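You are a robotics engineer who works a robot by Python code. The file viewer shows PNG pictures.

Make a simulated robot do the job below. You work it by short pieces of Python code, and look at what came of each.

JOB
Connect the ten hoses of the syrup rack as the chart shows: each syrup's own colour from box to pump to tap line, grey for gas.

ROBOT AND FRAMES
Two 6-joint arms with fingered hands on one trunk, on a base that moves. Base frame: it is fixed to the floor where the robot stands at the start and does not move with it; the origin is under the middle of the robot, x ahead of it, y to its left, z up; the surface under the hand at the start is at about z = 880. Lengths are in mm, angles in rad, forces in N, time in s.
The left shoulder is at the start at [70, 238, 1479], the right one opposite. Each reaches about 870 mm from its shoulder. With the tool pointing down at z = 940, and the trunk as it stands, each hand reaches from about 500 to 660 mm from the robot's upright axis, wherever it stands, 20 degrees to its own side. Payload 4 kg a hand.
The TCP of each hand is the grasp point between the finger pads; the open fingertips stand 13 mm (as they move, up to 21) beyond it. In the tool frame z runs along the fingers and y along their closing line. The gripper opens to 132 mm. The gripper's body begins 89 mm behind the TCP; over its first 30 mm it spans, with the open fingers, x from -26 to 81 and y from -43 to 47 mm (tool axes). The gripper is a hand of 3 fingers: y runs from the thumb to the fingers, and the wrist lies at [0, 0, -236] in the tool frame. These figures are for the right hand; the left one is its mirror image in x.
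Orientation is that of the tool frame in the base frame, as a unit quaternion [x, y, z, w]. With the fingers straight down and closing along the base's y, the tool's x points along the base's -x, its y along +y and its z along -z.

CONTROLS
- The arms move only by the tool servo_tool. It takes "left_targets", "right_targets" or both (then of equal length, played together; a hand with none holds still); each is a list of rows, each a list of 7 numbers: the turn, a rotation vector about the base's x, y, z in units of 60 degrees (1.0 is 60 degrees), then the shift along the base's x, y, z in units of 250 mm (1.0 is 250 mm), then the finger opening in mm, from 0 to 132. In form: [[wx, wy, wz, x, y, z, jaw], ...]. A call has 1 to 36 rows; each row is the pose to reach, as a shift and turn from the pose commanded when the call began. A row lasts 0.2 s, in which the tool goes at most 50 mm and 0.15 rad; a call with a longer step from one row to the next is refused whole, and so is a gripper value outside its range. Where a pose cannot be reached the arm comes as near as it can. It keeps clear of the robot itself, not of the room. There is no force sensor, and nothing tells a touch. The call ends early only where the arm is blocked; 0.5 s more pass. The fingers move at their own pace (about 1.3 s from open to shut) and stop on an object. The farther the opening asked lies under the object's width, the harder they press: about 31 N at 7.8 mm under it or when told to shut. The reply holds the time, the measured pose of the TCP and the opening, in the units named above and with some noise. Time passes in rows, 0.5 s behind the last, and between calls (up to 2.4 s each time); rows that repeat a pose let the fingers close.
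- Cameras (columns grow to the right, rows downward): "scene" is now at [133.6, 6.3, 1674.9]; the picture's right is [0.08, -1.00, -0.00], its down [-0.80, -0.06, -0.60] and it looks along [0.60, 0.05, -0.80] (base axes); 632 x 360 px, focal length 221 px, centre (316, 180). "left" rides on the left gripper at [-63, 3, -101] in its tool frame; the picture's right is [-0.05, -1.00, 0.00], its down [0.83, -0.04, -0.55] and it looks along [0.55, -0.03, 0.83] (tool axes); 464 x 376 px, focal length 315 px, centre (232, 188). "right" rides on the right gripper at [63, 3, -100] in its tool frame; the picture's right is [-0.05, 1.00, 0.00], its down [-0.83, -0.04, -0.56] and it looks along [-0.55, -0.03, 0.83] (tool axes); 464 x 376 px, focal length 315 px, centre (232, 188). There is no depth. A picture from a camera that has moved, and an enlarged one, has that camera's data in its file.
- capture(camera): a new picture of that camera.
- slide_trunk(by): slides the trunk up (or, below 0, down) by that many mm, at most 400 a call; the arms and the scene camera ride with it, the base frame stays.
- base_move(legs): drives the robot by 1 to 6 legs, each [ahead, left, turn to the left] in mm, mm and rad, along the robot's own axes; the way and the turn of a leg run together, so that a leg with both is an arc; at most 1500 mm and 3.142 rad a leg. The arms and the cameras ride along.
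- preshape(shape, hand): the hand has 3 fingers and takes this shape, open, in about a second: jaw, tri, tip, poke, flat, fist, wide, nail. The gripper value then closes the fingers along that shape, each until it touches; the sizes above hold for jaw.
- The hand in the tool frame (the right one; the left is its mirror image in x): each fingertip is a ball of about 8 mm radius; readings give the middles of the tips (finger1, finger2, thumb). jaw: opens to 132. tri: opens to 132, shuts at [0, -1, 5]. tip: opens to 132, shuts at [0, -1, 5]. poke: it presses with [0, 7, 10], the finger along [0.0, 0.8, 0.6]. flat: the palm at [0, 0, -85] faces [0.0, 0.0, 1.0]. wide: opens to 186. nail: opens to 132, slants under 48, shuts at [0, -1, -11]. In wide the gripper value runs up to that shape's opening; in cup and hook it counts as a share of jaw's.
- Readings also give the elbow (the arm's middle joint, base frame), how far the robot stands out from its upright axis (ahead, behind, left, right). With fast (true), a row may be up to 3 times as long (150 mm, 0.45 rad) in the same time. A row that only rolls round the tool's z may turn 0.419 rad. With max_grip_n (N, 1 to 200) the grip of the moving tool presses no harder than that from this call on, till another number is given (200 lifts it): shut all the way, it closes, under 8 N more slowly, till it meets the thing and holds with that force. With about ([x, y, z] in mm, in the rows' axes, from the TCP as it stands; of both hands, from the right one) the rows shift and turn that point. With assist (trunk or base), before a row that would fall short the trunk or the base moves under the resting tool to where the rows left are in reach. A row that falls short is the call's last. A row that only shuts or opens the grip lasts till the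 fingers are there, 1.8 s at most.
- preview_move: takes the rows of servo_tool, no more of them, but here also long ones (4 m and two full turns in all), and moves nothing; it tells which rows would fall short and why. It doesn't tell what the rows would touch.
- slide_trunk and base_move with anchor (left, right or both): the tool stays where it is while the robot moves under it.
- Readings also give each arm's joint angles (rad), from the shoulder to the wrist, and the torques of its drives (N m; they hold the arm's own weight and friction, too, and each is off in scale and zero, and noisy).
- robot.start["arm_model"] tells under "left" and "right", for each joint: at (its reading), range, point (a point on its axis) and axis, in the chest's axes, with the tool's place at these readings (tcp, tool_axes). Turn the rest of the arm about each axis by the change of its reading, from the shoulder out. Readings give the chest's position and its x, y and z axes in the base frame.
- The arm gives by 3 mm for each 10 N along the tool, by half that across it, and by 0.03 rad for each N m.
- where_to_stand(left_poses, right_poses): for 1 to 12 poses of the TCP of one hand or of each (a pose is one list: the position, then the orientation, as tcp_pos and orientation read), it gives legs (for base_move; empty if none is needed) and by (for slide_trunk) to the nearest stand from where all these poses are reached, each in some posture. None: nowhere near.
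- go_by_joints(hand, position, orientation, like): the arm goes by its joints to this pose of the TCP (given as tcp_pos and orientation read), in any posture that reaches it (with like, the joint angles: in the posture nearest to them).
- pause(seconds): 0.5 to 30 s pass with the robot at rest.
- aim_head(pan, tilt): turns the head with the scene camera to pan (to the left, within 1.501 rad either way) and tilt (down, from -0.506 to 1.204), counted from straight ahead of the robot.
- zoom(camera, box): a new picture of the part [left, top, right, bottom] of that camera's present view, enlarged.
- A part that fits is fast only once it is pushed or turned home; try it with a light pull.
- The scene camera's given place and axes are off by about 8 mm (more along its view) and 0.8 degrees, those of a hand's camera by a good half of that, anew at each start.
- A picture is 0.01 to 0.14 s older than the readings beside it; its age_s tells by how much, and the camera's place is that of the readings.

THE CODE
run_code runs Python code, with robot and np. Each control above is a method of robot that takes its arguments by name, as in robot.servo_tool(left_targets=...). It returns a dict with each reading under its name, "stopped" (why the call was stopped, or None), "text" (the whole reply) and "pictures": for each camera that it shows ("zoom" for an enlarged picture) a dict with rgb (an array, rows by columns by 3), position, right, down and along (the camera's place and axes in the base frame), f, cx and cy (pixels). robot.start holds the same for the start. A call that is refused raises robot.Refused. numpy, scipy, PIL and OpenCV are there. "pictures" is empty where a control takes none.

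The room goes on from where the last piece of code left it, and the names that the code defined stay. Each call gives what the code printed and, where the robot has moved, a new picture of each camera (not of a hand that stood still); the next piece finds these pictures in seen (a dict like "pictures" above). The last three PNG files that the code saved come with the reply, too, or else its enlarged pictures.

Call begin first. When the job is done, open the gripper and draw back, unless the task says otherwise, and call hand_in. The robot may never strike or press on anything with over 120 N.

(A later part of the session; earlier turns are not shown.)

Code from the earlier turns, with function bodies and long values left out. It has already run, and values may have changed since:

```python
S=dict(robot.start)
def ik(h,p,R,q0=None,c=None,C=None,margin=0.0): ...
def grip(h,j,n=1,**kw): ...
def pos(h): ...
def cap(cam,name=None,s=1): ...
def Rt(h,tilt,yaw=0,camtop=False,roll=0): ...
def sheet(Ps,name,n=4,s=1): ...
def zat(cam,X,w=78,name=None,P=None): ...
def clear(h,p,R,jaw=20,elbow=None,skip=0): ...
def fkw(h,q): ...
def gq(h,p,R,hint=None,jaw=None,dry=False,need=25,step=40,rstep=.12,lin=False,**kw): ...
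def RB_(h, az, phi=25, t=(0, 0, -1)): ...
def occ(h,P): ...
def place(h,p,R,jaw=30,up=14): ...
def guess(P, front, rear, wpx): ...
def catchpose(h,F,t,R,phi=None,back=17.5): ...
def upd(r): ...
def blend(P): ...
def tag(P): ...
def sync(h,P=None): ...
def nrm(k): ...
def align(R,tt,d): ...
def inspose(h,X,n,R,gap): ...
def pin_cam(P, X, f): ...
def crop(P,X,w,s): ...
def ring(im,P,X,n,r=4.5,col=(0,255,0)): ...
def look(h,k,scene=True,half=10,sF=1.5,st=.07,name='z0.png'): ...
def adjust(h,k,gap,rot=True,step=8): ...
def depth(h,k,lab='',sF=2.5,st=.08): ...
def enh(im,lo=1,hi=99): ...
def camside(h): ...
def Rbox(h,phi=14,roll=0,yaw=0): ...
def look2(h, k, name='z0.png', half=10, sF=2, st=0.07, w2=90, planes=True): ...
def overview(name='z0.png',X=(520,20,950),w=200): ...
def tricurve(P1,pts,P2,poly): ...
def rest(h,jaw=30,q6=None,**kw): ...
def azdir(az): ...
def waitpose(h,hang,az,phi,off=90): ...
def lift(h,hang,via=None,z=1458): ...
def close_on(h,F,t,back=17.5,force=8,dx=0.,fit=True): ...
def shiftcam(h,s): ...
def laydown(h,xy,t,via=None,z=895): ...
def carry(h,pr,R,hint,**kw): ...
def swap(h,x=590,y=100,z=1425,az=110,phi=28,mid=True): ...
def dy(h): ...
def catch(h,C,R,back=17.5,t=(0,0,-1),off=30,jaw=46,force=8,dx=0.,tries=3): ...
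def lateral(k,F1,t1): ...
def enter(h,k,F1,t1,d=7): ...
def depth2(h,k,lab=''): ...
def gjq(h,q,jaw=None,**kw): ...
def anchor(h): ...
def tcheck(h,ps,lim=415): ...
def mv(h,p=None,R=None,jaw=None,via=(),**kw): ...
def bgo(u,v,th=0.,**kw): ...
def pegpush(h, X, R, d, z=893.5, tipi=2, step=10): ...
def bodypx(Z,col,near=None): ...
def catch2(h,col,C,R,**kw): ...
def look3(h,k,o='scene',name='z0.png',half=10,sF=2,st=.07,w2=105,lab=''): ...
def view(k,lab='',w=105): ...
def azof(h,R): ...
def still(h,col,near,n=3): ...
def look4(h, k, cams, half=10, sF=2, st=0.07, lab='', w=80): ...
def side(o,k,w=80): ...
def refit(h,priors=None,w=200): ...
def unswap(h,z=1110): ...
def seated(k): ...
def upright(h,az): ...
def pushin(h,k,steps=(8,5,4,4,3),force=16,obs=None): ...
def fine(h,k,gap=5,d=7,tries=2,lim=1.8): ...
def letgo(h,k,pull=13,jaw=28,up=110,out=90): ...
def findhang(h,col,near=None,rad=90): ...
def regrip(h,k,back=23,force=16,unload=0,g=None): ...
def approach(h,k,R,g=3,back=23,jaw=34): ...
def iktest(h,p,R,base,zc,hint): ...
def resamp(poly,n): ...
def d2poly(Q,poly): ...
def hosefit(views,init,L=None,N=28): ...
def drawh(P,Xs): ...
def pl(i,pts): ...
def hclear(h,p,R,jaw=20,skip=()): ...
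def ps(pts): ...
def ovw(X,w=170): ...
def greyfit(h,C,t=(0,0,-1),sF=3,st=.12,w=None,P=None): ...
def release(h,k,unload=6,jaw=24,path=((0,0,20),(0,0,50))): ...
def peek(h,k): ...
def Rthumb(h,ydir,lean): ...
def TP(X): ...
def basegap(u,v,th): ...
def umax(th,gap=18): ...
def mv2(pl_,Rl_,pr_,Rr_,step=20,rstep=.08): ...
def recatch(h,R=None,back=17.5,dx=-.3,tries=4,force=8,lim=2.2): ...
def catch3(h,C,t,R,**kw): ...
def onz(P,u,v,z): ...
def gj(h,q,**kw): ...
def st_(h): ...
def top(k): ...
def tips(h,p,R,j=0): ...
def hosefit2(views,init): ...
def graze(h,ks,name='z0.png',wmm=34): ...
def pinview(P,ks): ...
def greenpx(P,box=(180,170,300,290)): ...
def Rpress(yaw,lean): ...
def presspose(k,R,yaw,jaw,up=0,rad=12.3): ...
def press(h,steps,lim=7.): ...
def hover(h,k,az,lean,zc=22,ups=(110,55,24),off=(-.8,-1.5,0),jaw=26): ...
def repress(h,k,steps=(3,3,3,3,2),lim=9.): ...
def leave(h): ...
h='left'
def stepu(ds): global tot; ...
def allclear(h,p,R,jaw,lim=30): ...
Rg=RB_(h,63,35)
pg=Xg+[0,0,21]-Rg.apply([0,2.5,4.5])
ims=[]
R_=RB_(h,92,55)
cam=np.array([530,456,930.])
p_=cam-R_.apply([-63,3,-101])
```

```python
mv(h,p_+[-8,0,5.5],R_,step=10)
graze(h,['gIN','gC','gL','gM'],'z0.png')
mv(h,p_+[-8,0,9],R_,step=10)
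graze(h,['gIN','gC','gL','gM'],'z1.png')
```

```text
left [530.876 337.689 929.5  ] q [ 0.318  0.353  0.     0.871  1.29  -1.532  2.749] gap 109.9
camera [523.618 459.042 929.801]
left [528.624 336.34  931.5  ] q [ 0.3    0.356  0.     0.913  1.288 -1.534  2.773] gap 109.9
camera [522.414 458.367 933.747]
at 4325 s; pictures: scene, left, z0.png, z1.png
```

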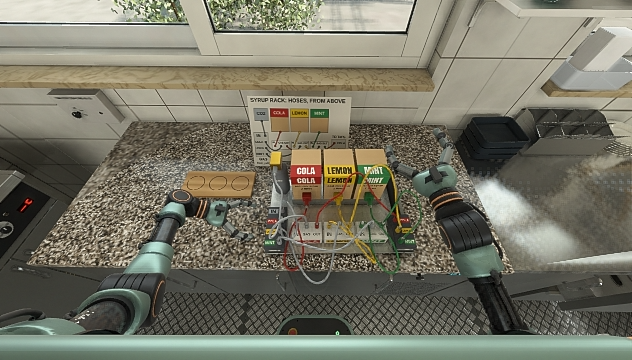

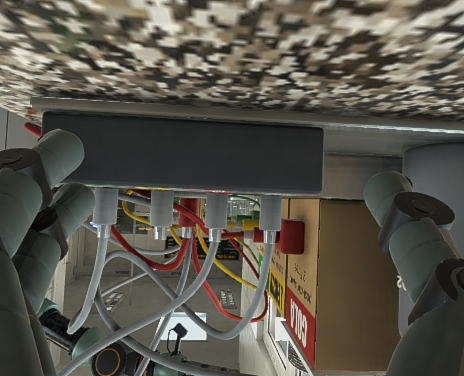

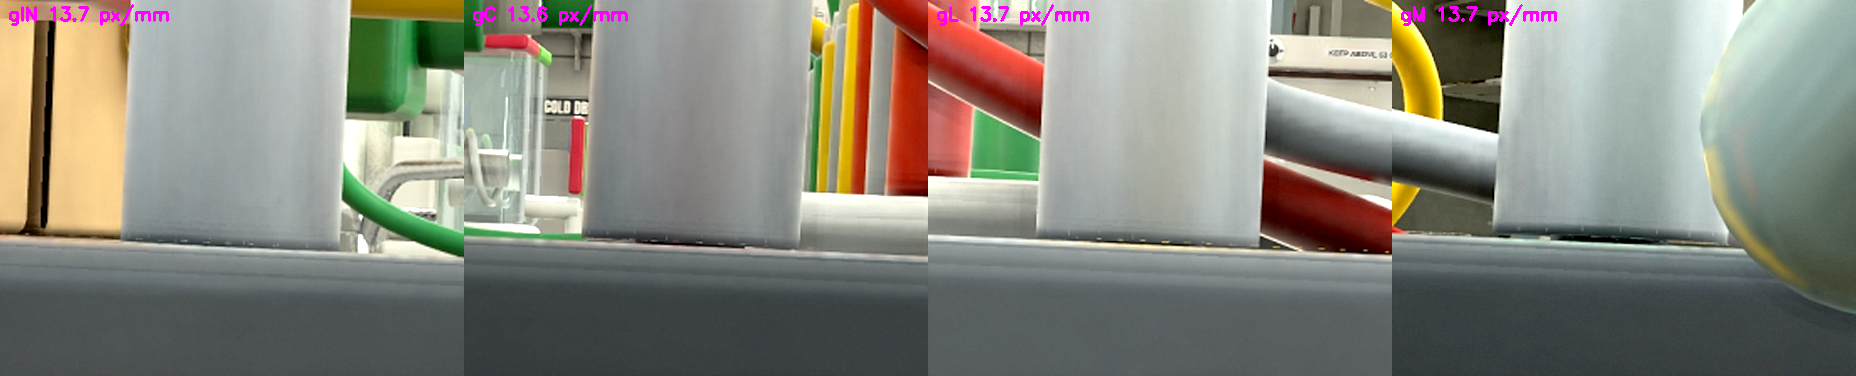

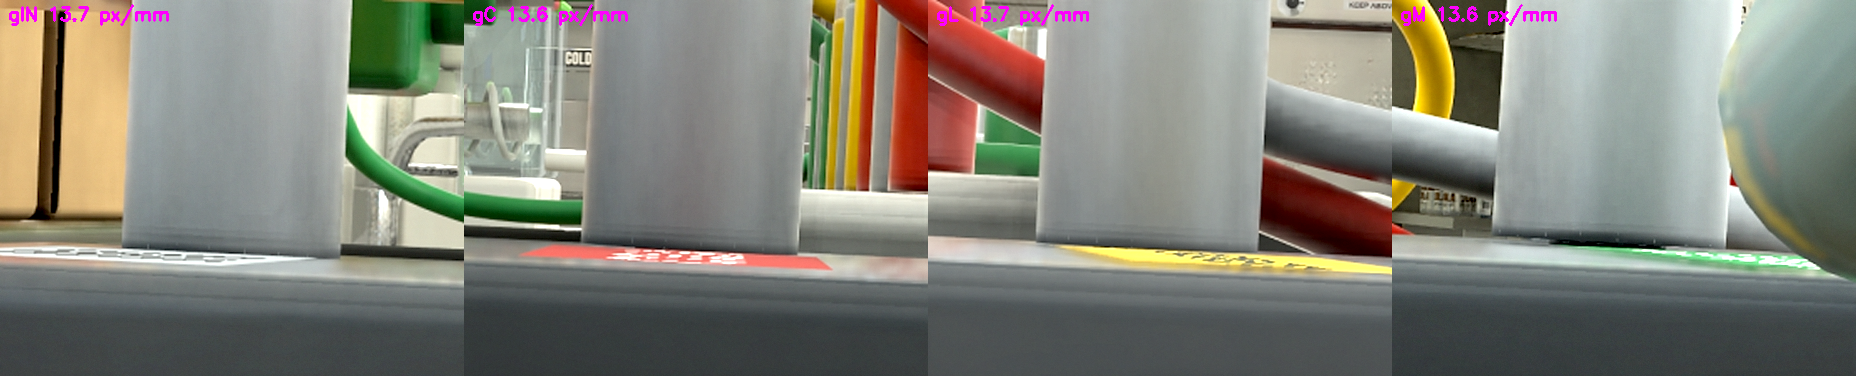

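```python
mv(h,p_+[-8,30,70],R_,step=20,quiet=True)
qb=[0.1,.5,0,1.8,0.3,-1.0,2.2]; pb2,Rb2,_=fkw(h,np.array(qb))
gq(h,pb2,Rb2,hint=qb,jaw=60,dry=True)
gq(h,pb2,Rb2,hint=qb,jaw=60)
rest('left',jaw=100,q6=0)
bgo(-175,-10)
```

```text
left q1 [ 0.1  0.5  0.   1.8  0.3 -1.   2.2] rows 20 clear (59.2, 'counter', 0) hands 497.4 min [534.461 373.83  978.17 ] max [ 671.417  500.004 1118.212]
left [ 670.969  500.185 1118.4  ] q [ 0.101  0.506  0.     1.803  0.305 -1.007  2.192] gap 59.9
left [ 579.963  357.292 1272.7  ] q [-0.351  0.454  0.     2.299 -0.007 -0.293  0.014] gap 97.6
base [-171.566   -6.914    0.   ]
at 4340 s; pictures: scene, right, left
```

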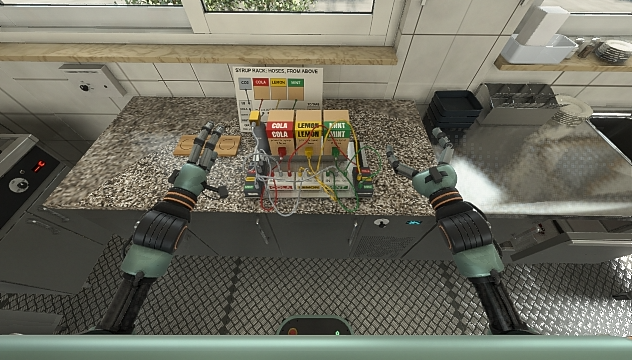

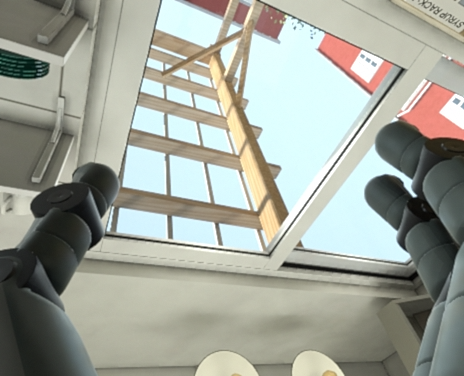

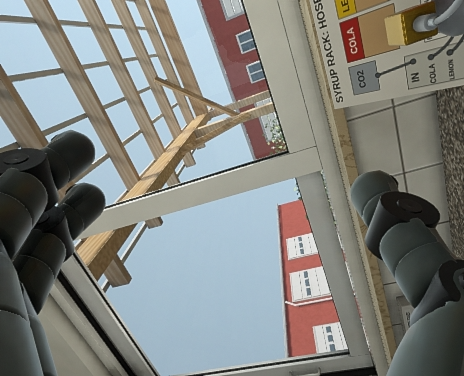

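```python
gq('right',[285,-230,1060],RB_('right',-160,50),hint=[-.39,.07,0,2.2,.49,-1.04,-2.1],lin=True,jaw=120)
gq('right',[285,-160,937],RB_('right',-170,57),lin=True)
graze('right',['Lin','Lgas','Lout','Min'],'z0.png')
graze('right',['Cin','Cgas','Cout','Mgas'],'z1.png')
```

```text
right [ 287.765 -230.395 1060.4  ] q [-0.394  0.29   0.     2.189  0.438 -0.916 -1.791] gap 119.9
right [ 283.381 -156.877  937.9  ] q [-0.435 -0.182  0.     1.749  0.332 -0.363 -2.15 ] gap 119.9
camera [ 163.822 -178.459  936.736]
camera [ 163.822 -178.459  936.736]
at 4344 s; pictures: scene, right, z0.png, z1.png
```

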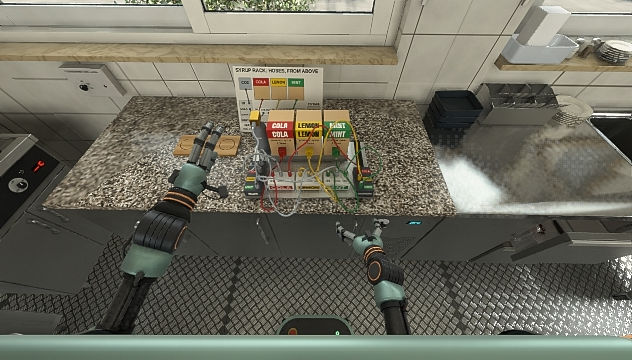

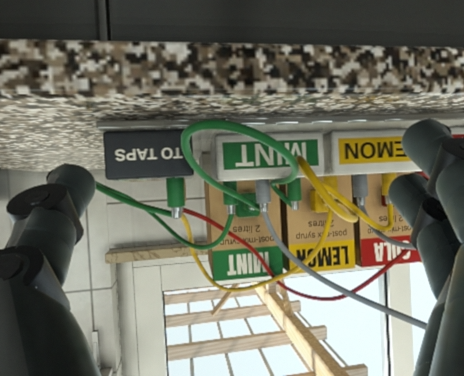

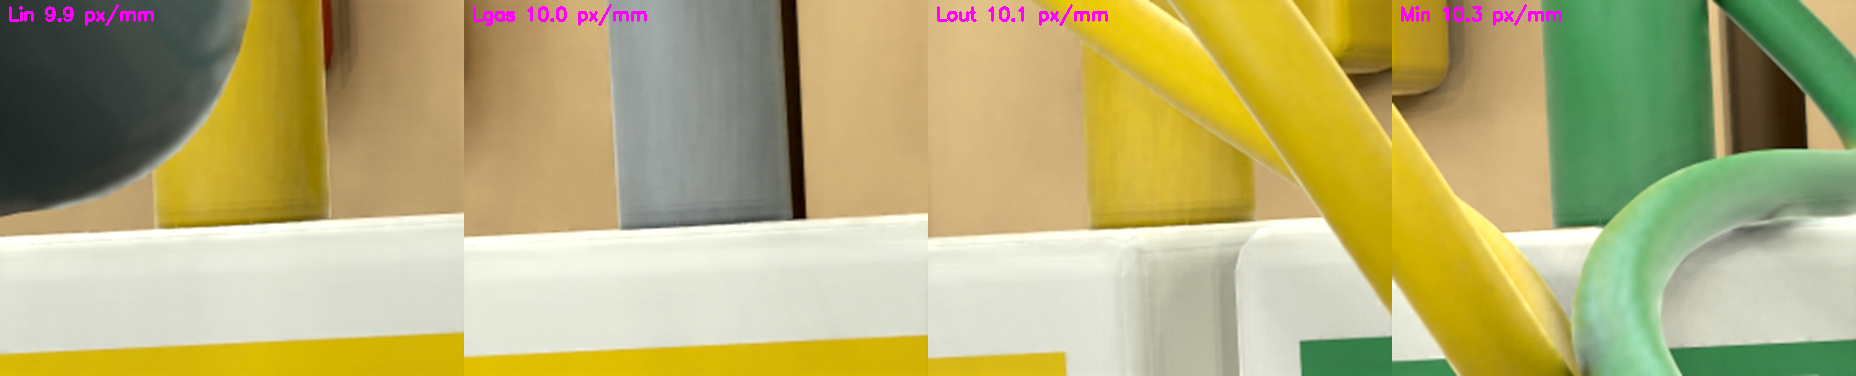

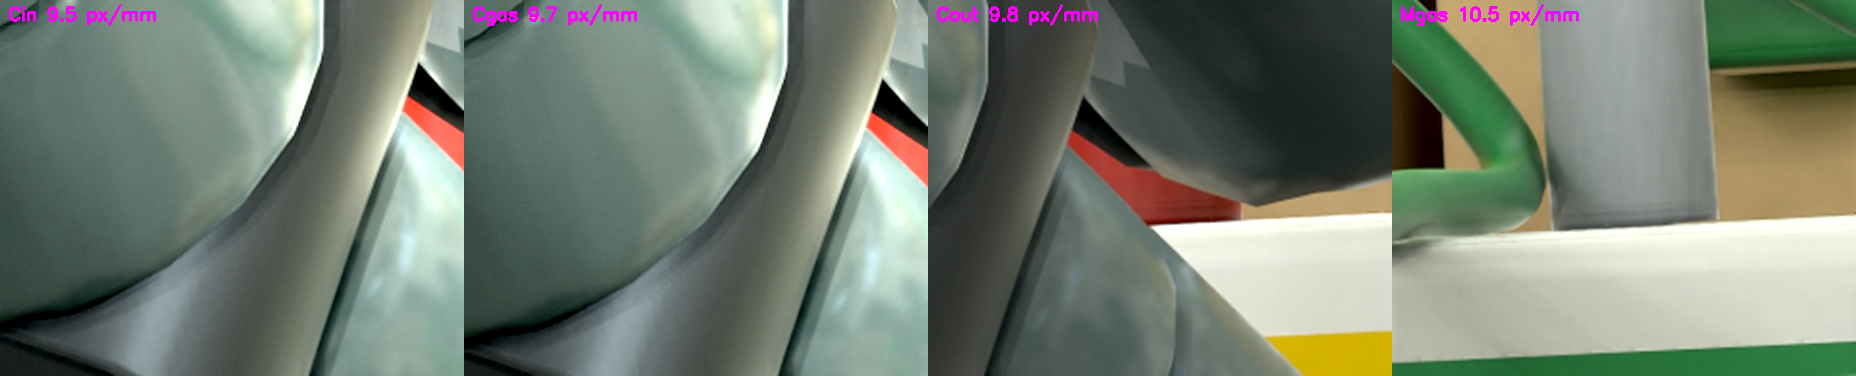

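```python
mv('right',[270,-140,937],RB_('right',-148,57))
graze('right',['Cin','Cgas','Cout','Lin'],'z0.png')
mv('right',[275,-230,1060],RB_('right',-155,50)); rest('right',jaw=132)
Z=zat('scene',np.array([520,20,980.]),150); sheet([enh(Z['rgb'])],'z1.png',1)
```

```text
right [ 270.375 -141.836  937.3  ] q [-0.391  0.01   0.     1.731  0.897 -0.611 -2.686] gap 119.9
camera [ 169.14  -207.016  935.774]
right [ 276.208 -231.005 1057.   ] q [-0.429  0.389  0.     2.187  0.557 -0.867 -1.836] gap 119.9
right [ 350.866 -256.92  1276.4  ] q [-0.358  0.449  0.     2.321 -0.01  -0.312 -1.592] gap 131.9
at 4349 s; pictures: scene, right, z0.png, z1.png
```

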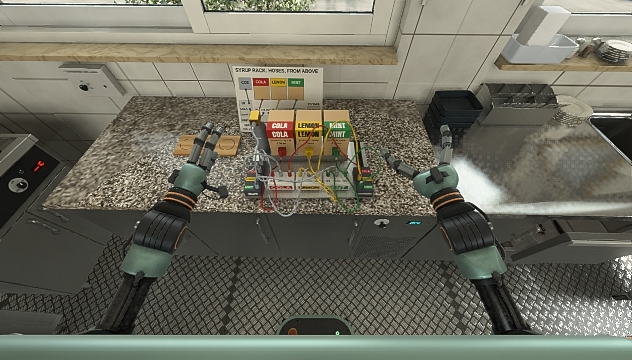

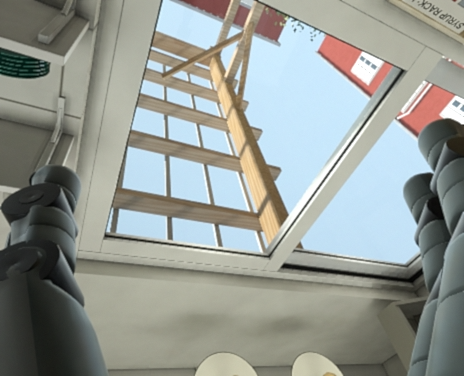

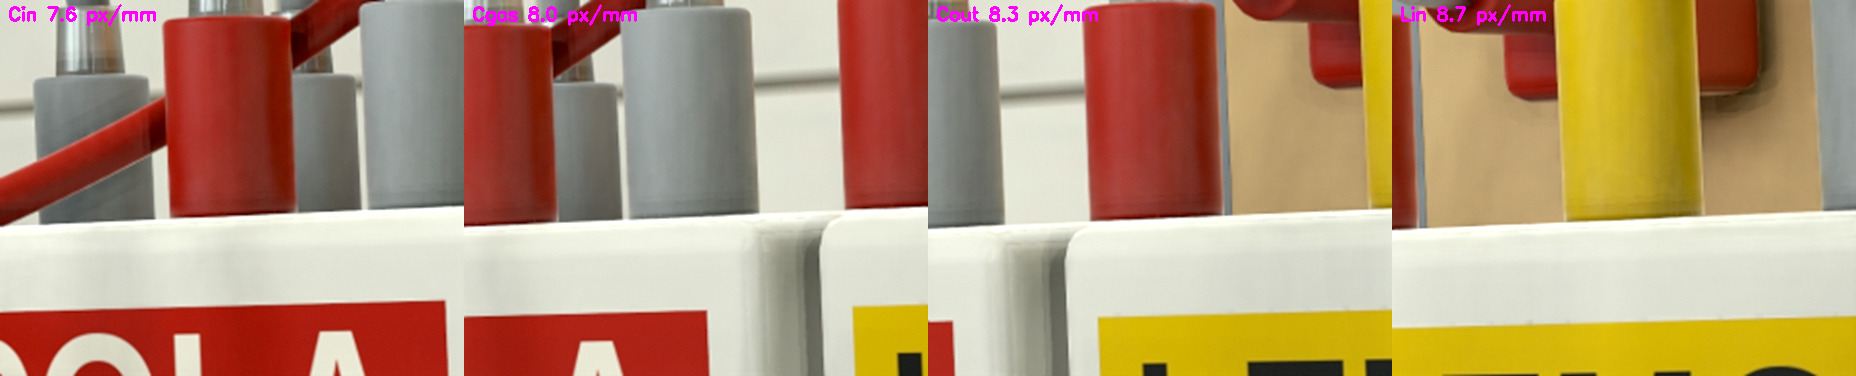

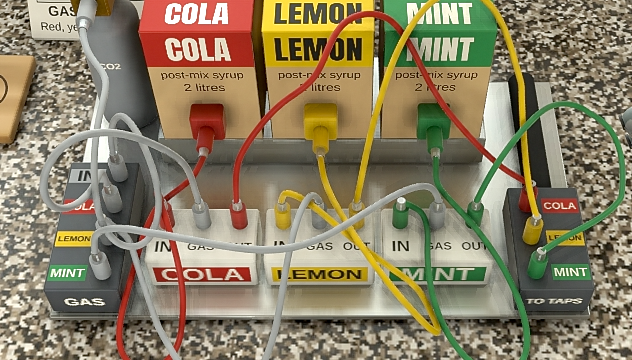

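```python
bgo(-120,-200)
h='left'; Rv=Rt(h,52,0,True); pv_=np.array([592.5,40,1335])-Rv.apply([-63,3,-101]); print(pv_,clear(h,pv_,Rv,132),hclear(h,pv_,Rv,132))
gq(h,pv_,Rv,hint=[.5,.1,0,1.3,0,-.9,0],jaw=132,dry=True)
```

```text
base [-127.659 -202.279   -0.001] 
[ 633.302   37.    1223.174] (120.6, 'boxes', 1) {}
left q1 [ 0.637  0.005  0.     1.463  0.009 -1.194  1.568] rows 21 clear (84.7, 'boxes', 8) hands 370.4 min [ 421.477   37.    1206.14 ] max [ 633.302  114.468 1264.707]
at 4351 s; pictures: scene, right, left
```

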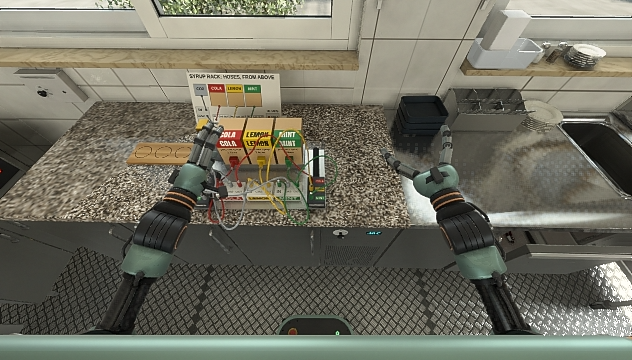

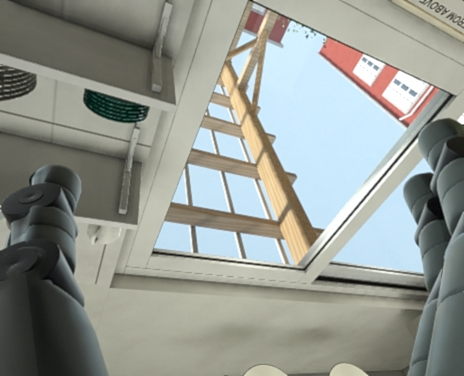

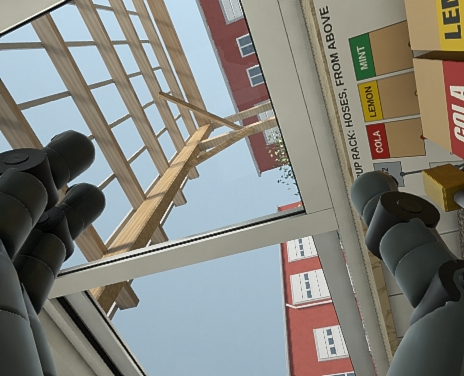

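```python
rest('left',jaw=100,q6=1.57)
gq(h,pv_,Rv,hint=[.63,0,0,1.46,0,-1.2,1.57],jaw=132,lin=True)
graze(h,['bC','bL','bM'],'z0.png')
P=cap(h)
```

```text
left [ 403.148   50.974 1274.5  ] q [-0.353  0.464  0.     2.304 -0.024 -0.297  1.607] gap 97.6
left [ 633.423   39.09  1222.8  ] q [ 0.635  0.007  0.     1.478  0.012 -1.21   1.562] gap 132.0
camera [ 597.459   40.703 1338.145]
at 4357 s; pictures: scene, left, z0.png
```

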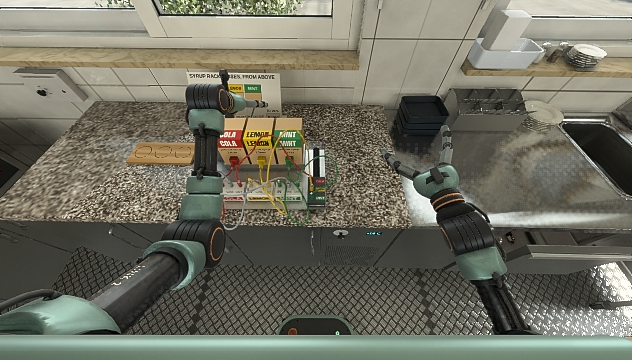

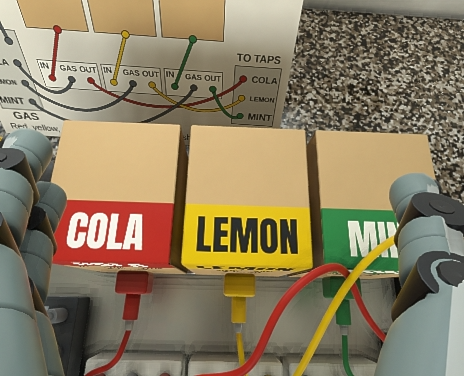

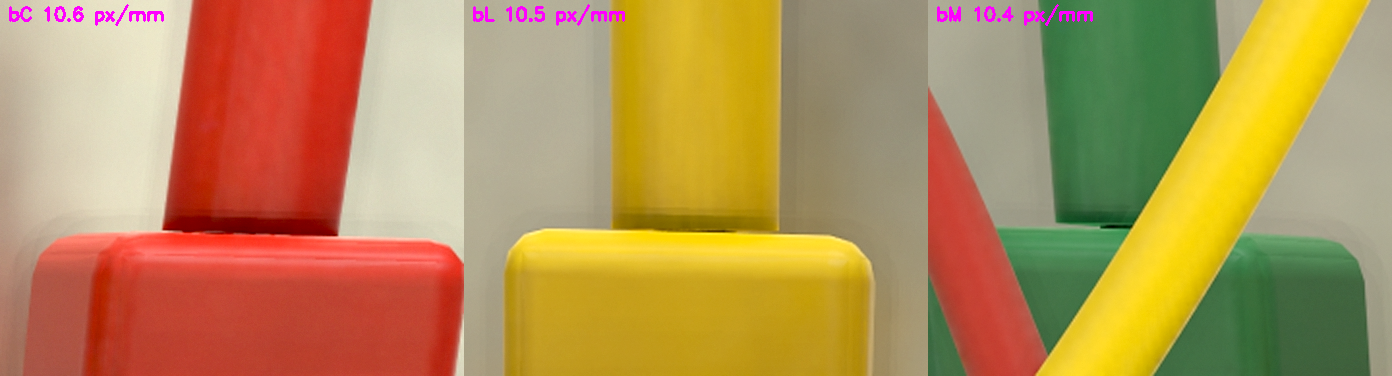

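```python
mv(h,pv_+[-4,-30,0],Rv,step=15)
graze(h,['bC','bL','bM'],'z0.png')
mv(h,pv_+[-4,25,0],Rv,step=15)
graze(h,['bC','bL','bM'],'z1.png')
```

```text
left [ 628.924    7.196 1223.4  ] q [ 0.62  -0.077  0.     1.499 -0.075 -1.208  1.567] gap 132.0
camera [ 591.737    9.751 1338.486]
left [ 629.885   62.286 1223.8  ] q [ 0.623  0.068  0.     1.497  0.072 -1.21   1.569] gap 132.0
camera [ 592.501   64.579 1339.522]
at 4360 s; pictures: scene, left, z0.png, z1.png
```

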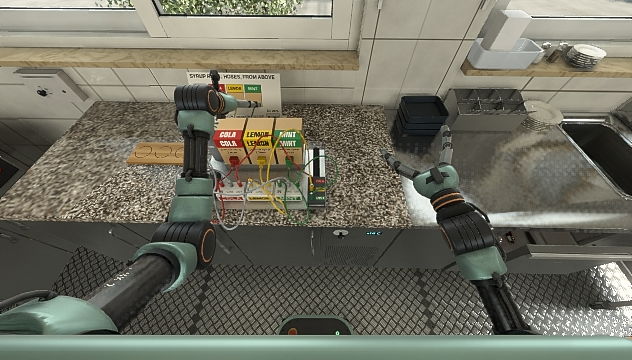

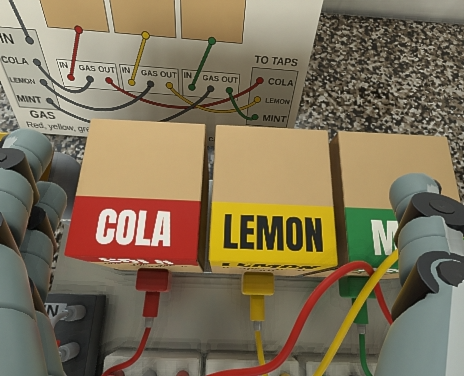

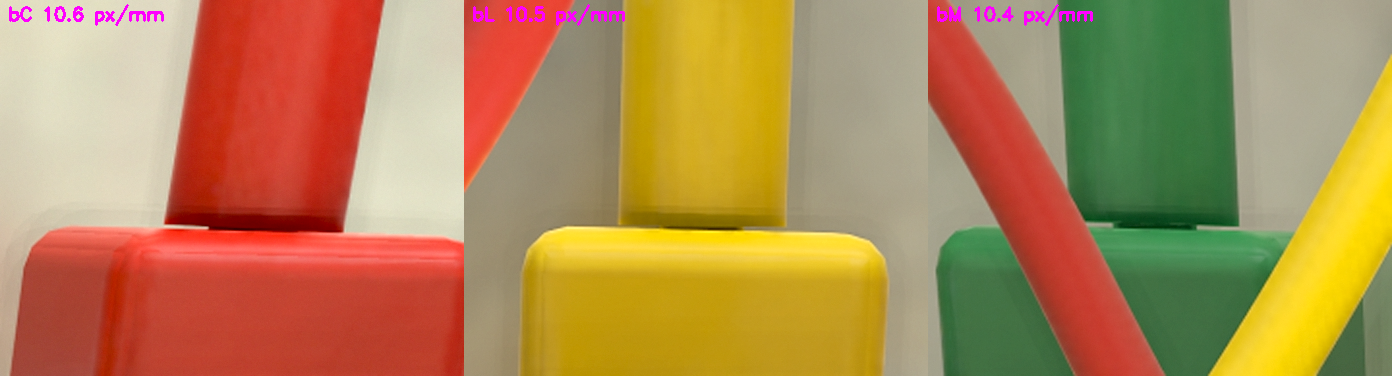

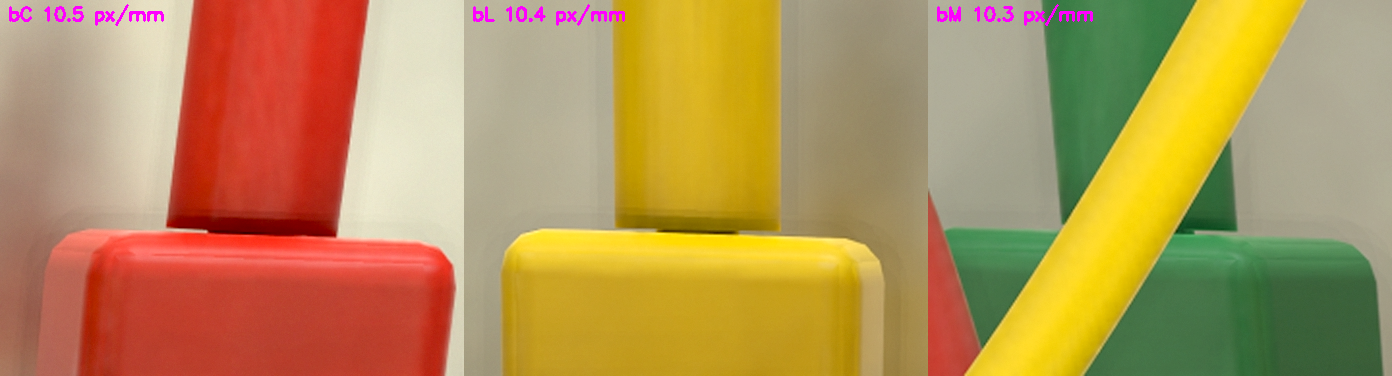

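```python
gq(h,pv_+[-120,60,50],Rt(h,70,0,True),lin=True)
rest('left',jaw=132,q6=1.57); rest('right',jaw=132)
bgo(-200,20)
robot.pause(seconds=5)
o=overview('z0.png',X=(540,20,990),w=190)
print(S['left_finger_gap'],S['right_finger_gap'],pos('left'),pos('right'))
```

```text
left [ 512.302   97.072 1274.2  ] q [ 0.173  0.337  0.     2.1    0.201 -1.025  1.761] gap 132.0
left [ 403.658   50.991 1273.5  ] q [-0.354  0.443  0.     2.306 -0.003 -0.297  1.566] gap 132.0
right [ 403.535 -453.237 1274.7  ] q [-0.361  0.463  0.     2.313 -0.038 -0.302 -1.546] gap 131.9
base [-197.166   17.726    0.001] 
132.0 131.9 [ 329.448  271.373 1273.1  ] [ 329.934 -232.247 1275.5  ]
at 4372 s; pictures: scene, right, left, z0.png
```

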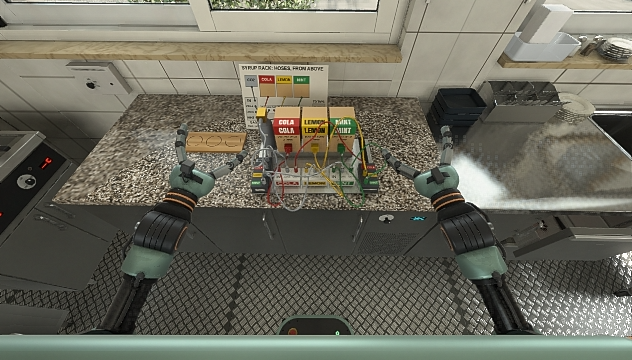

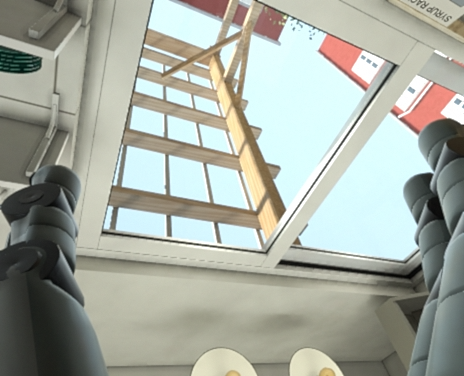

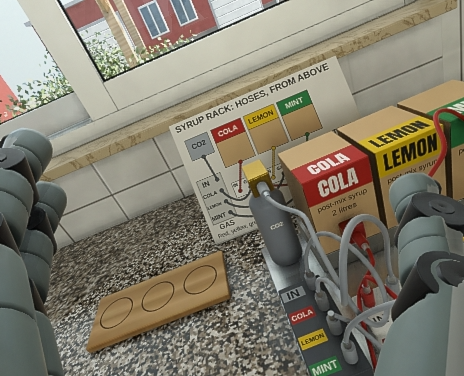

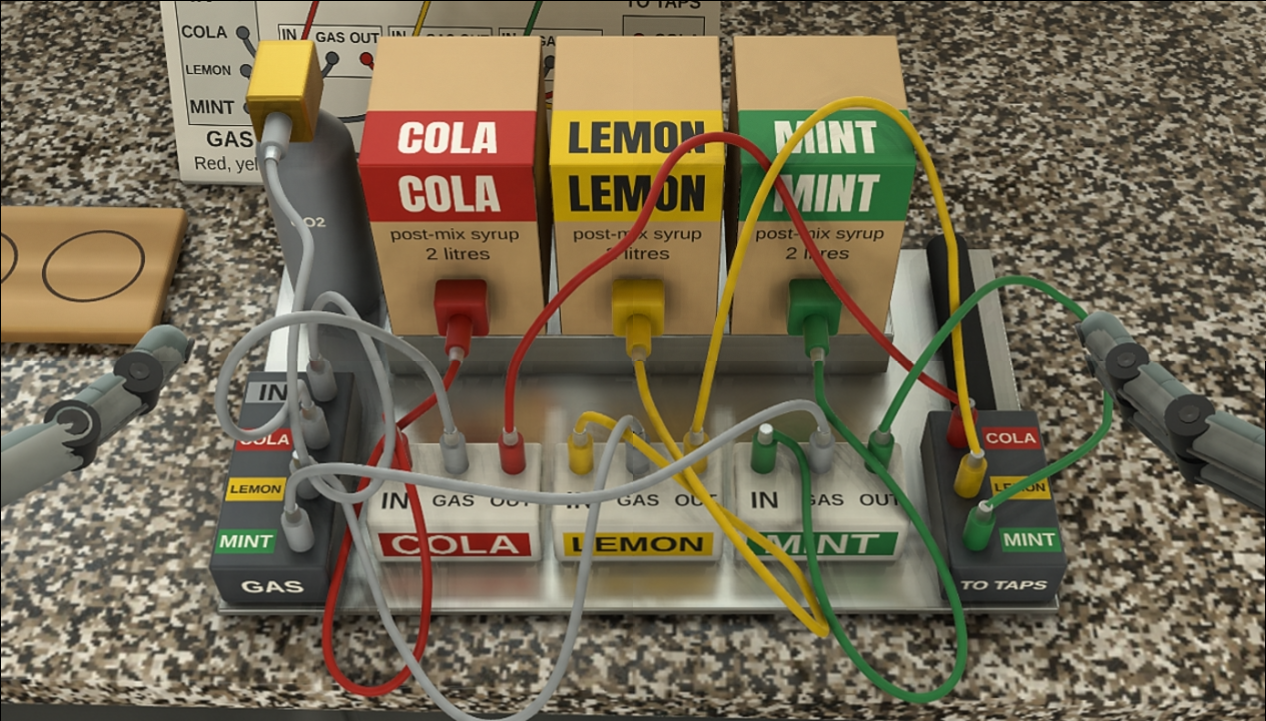

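Request:
hand_in()

```text
Handed in.
```

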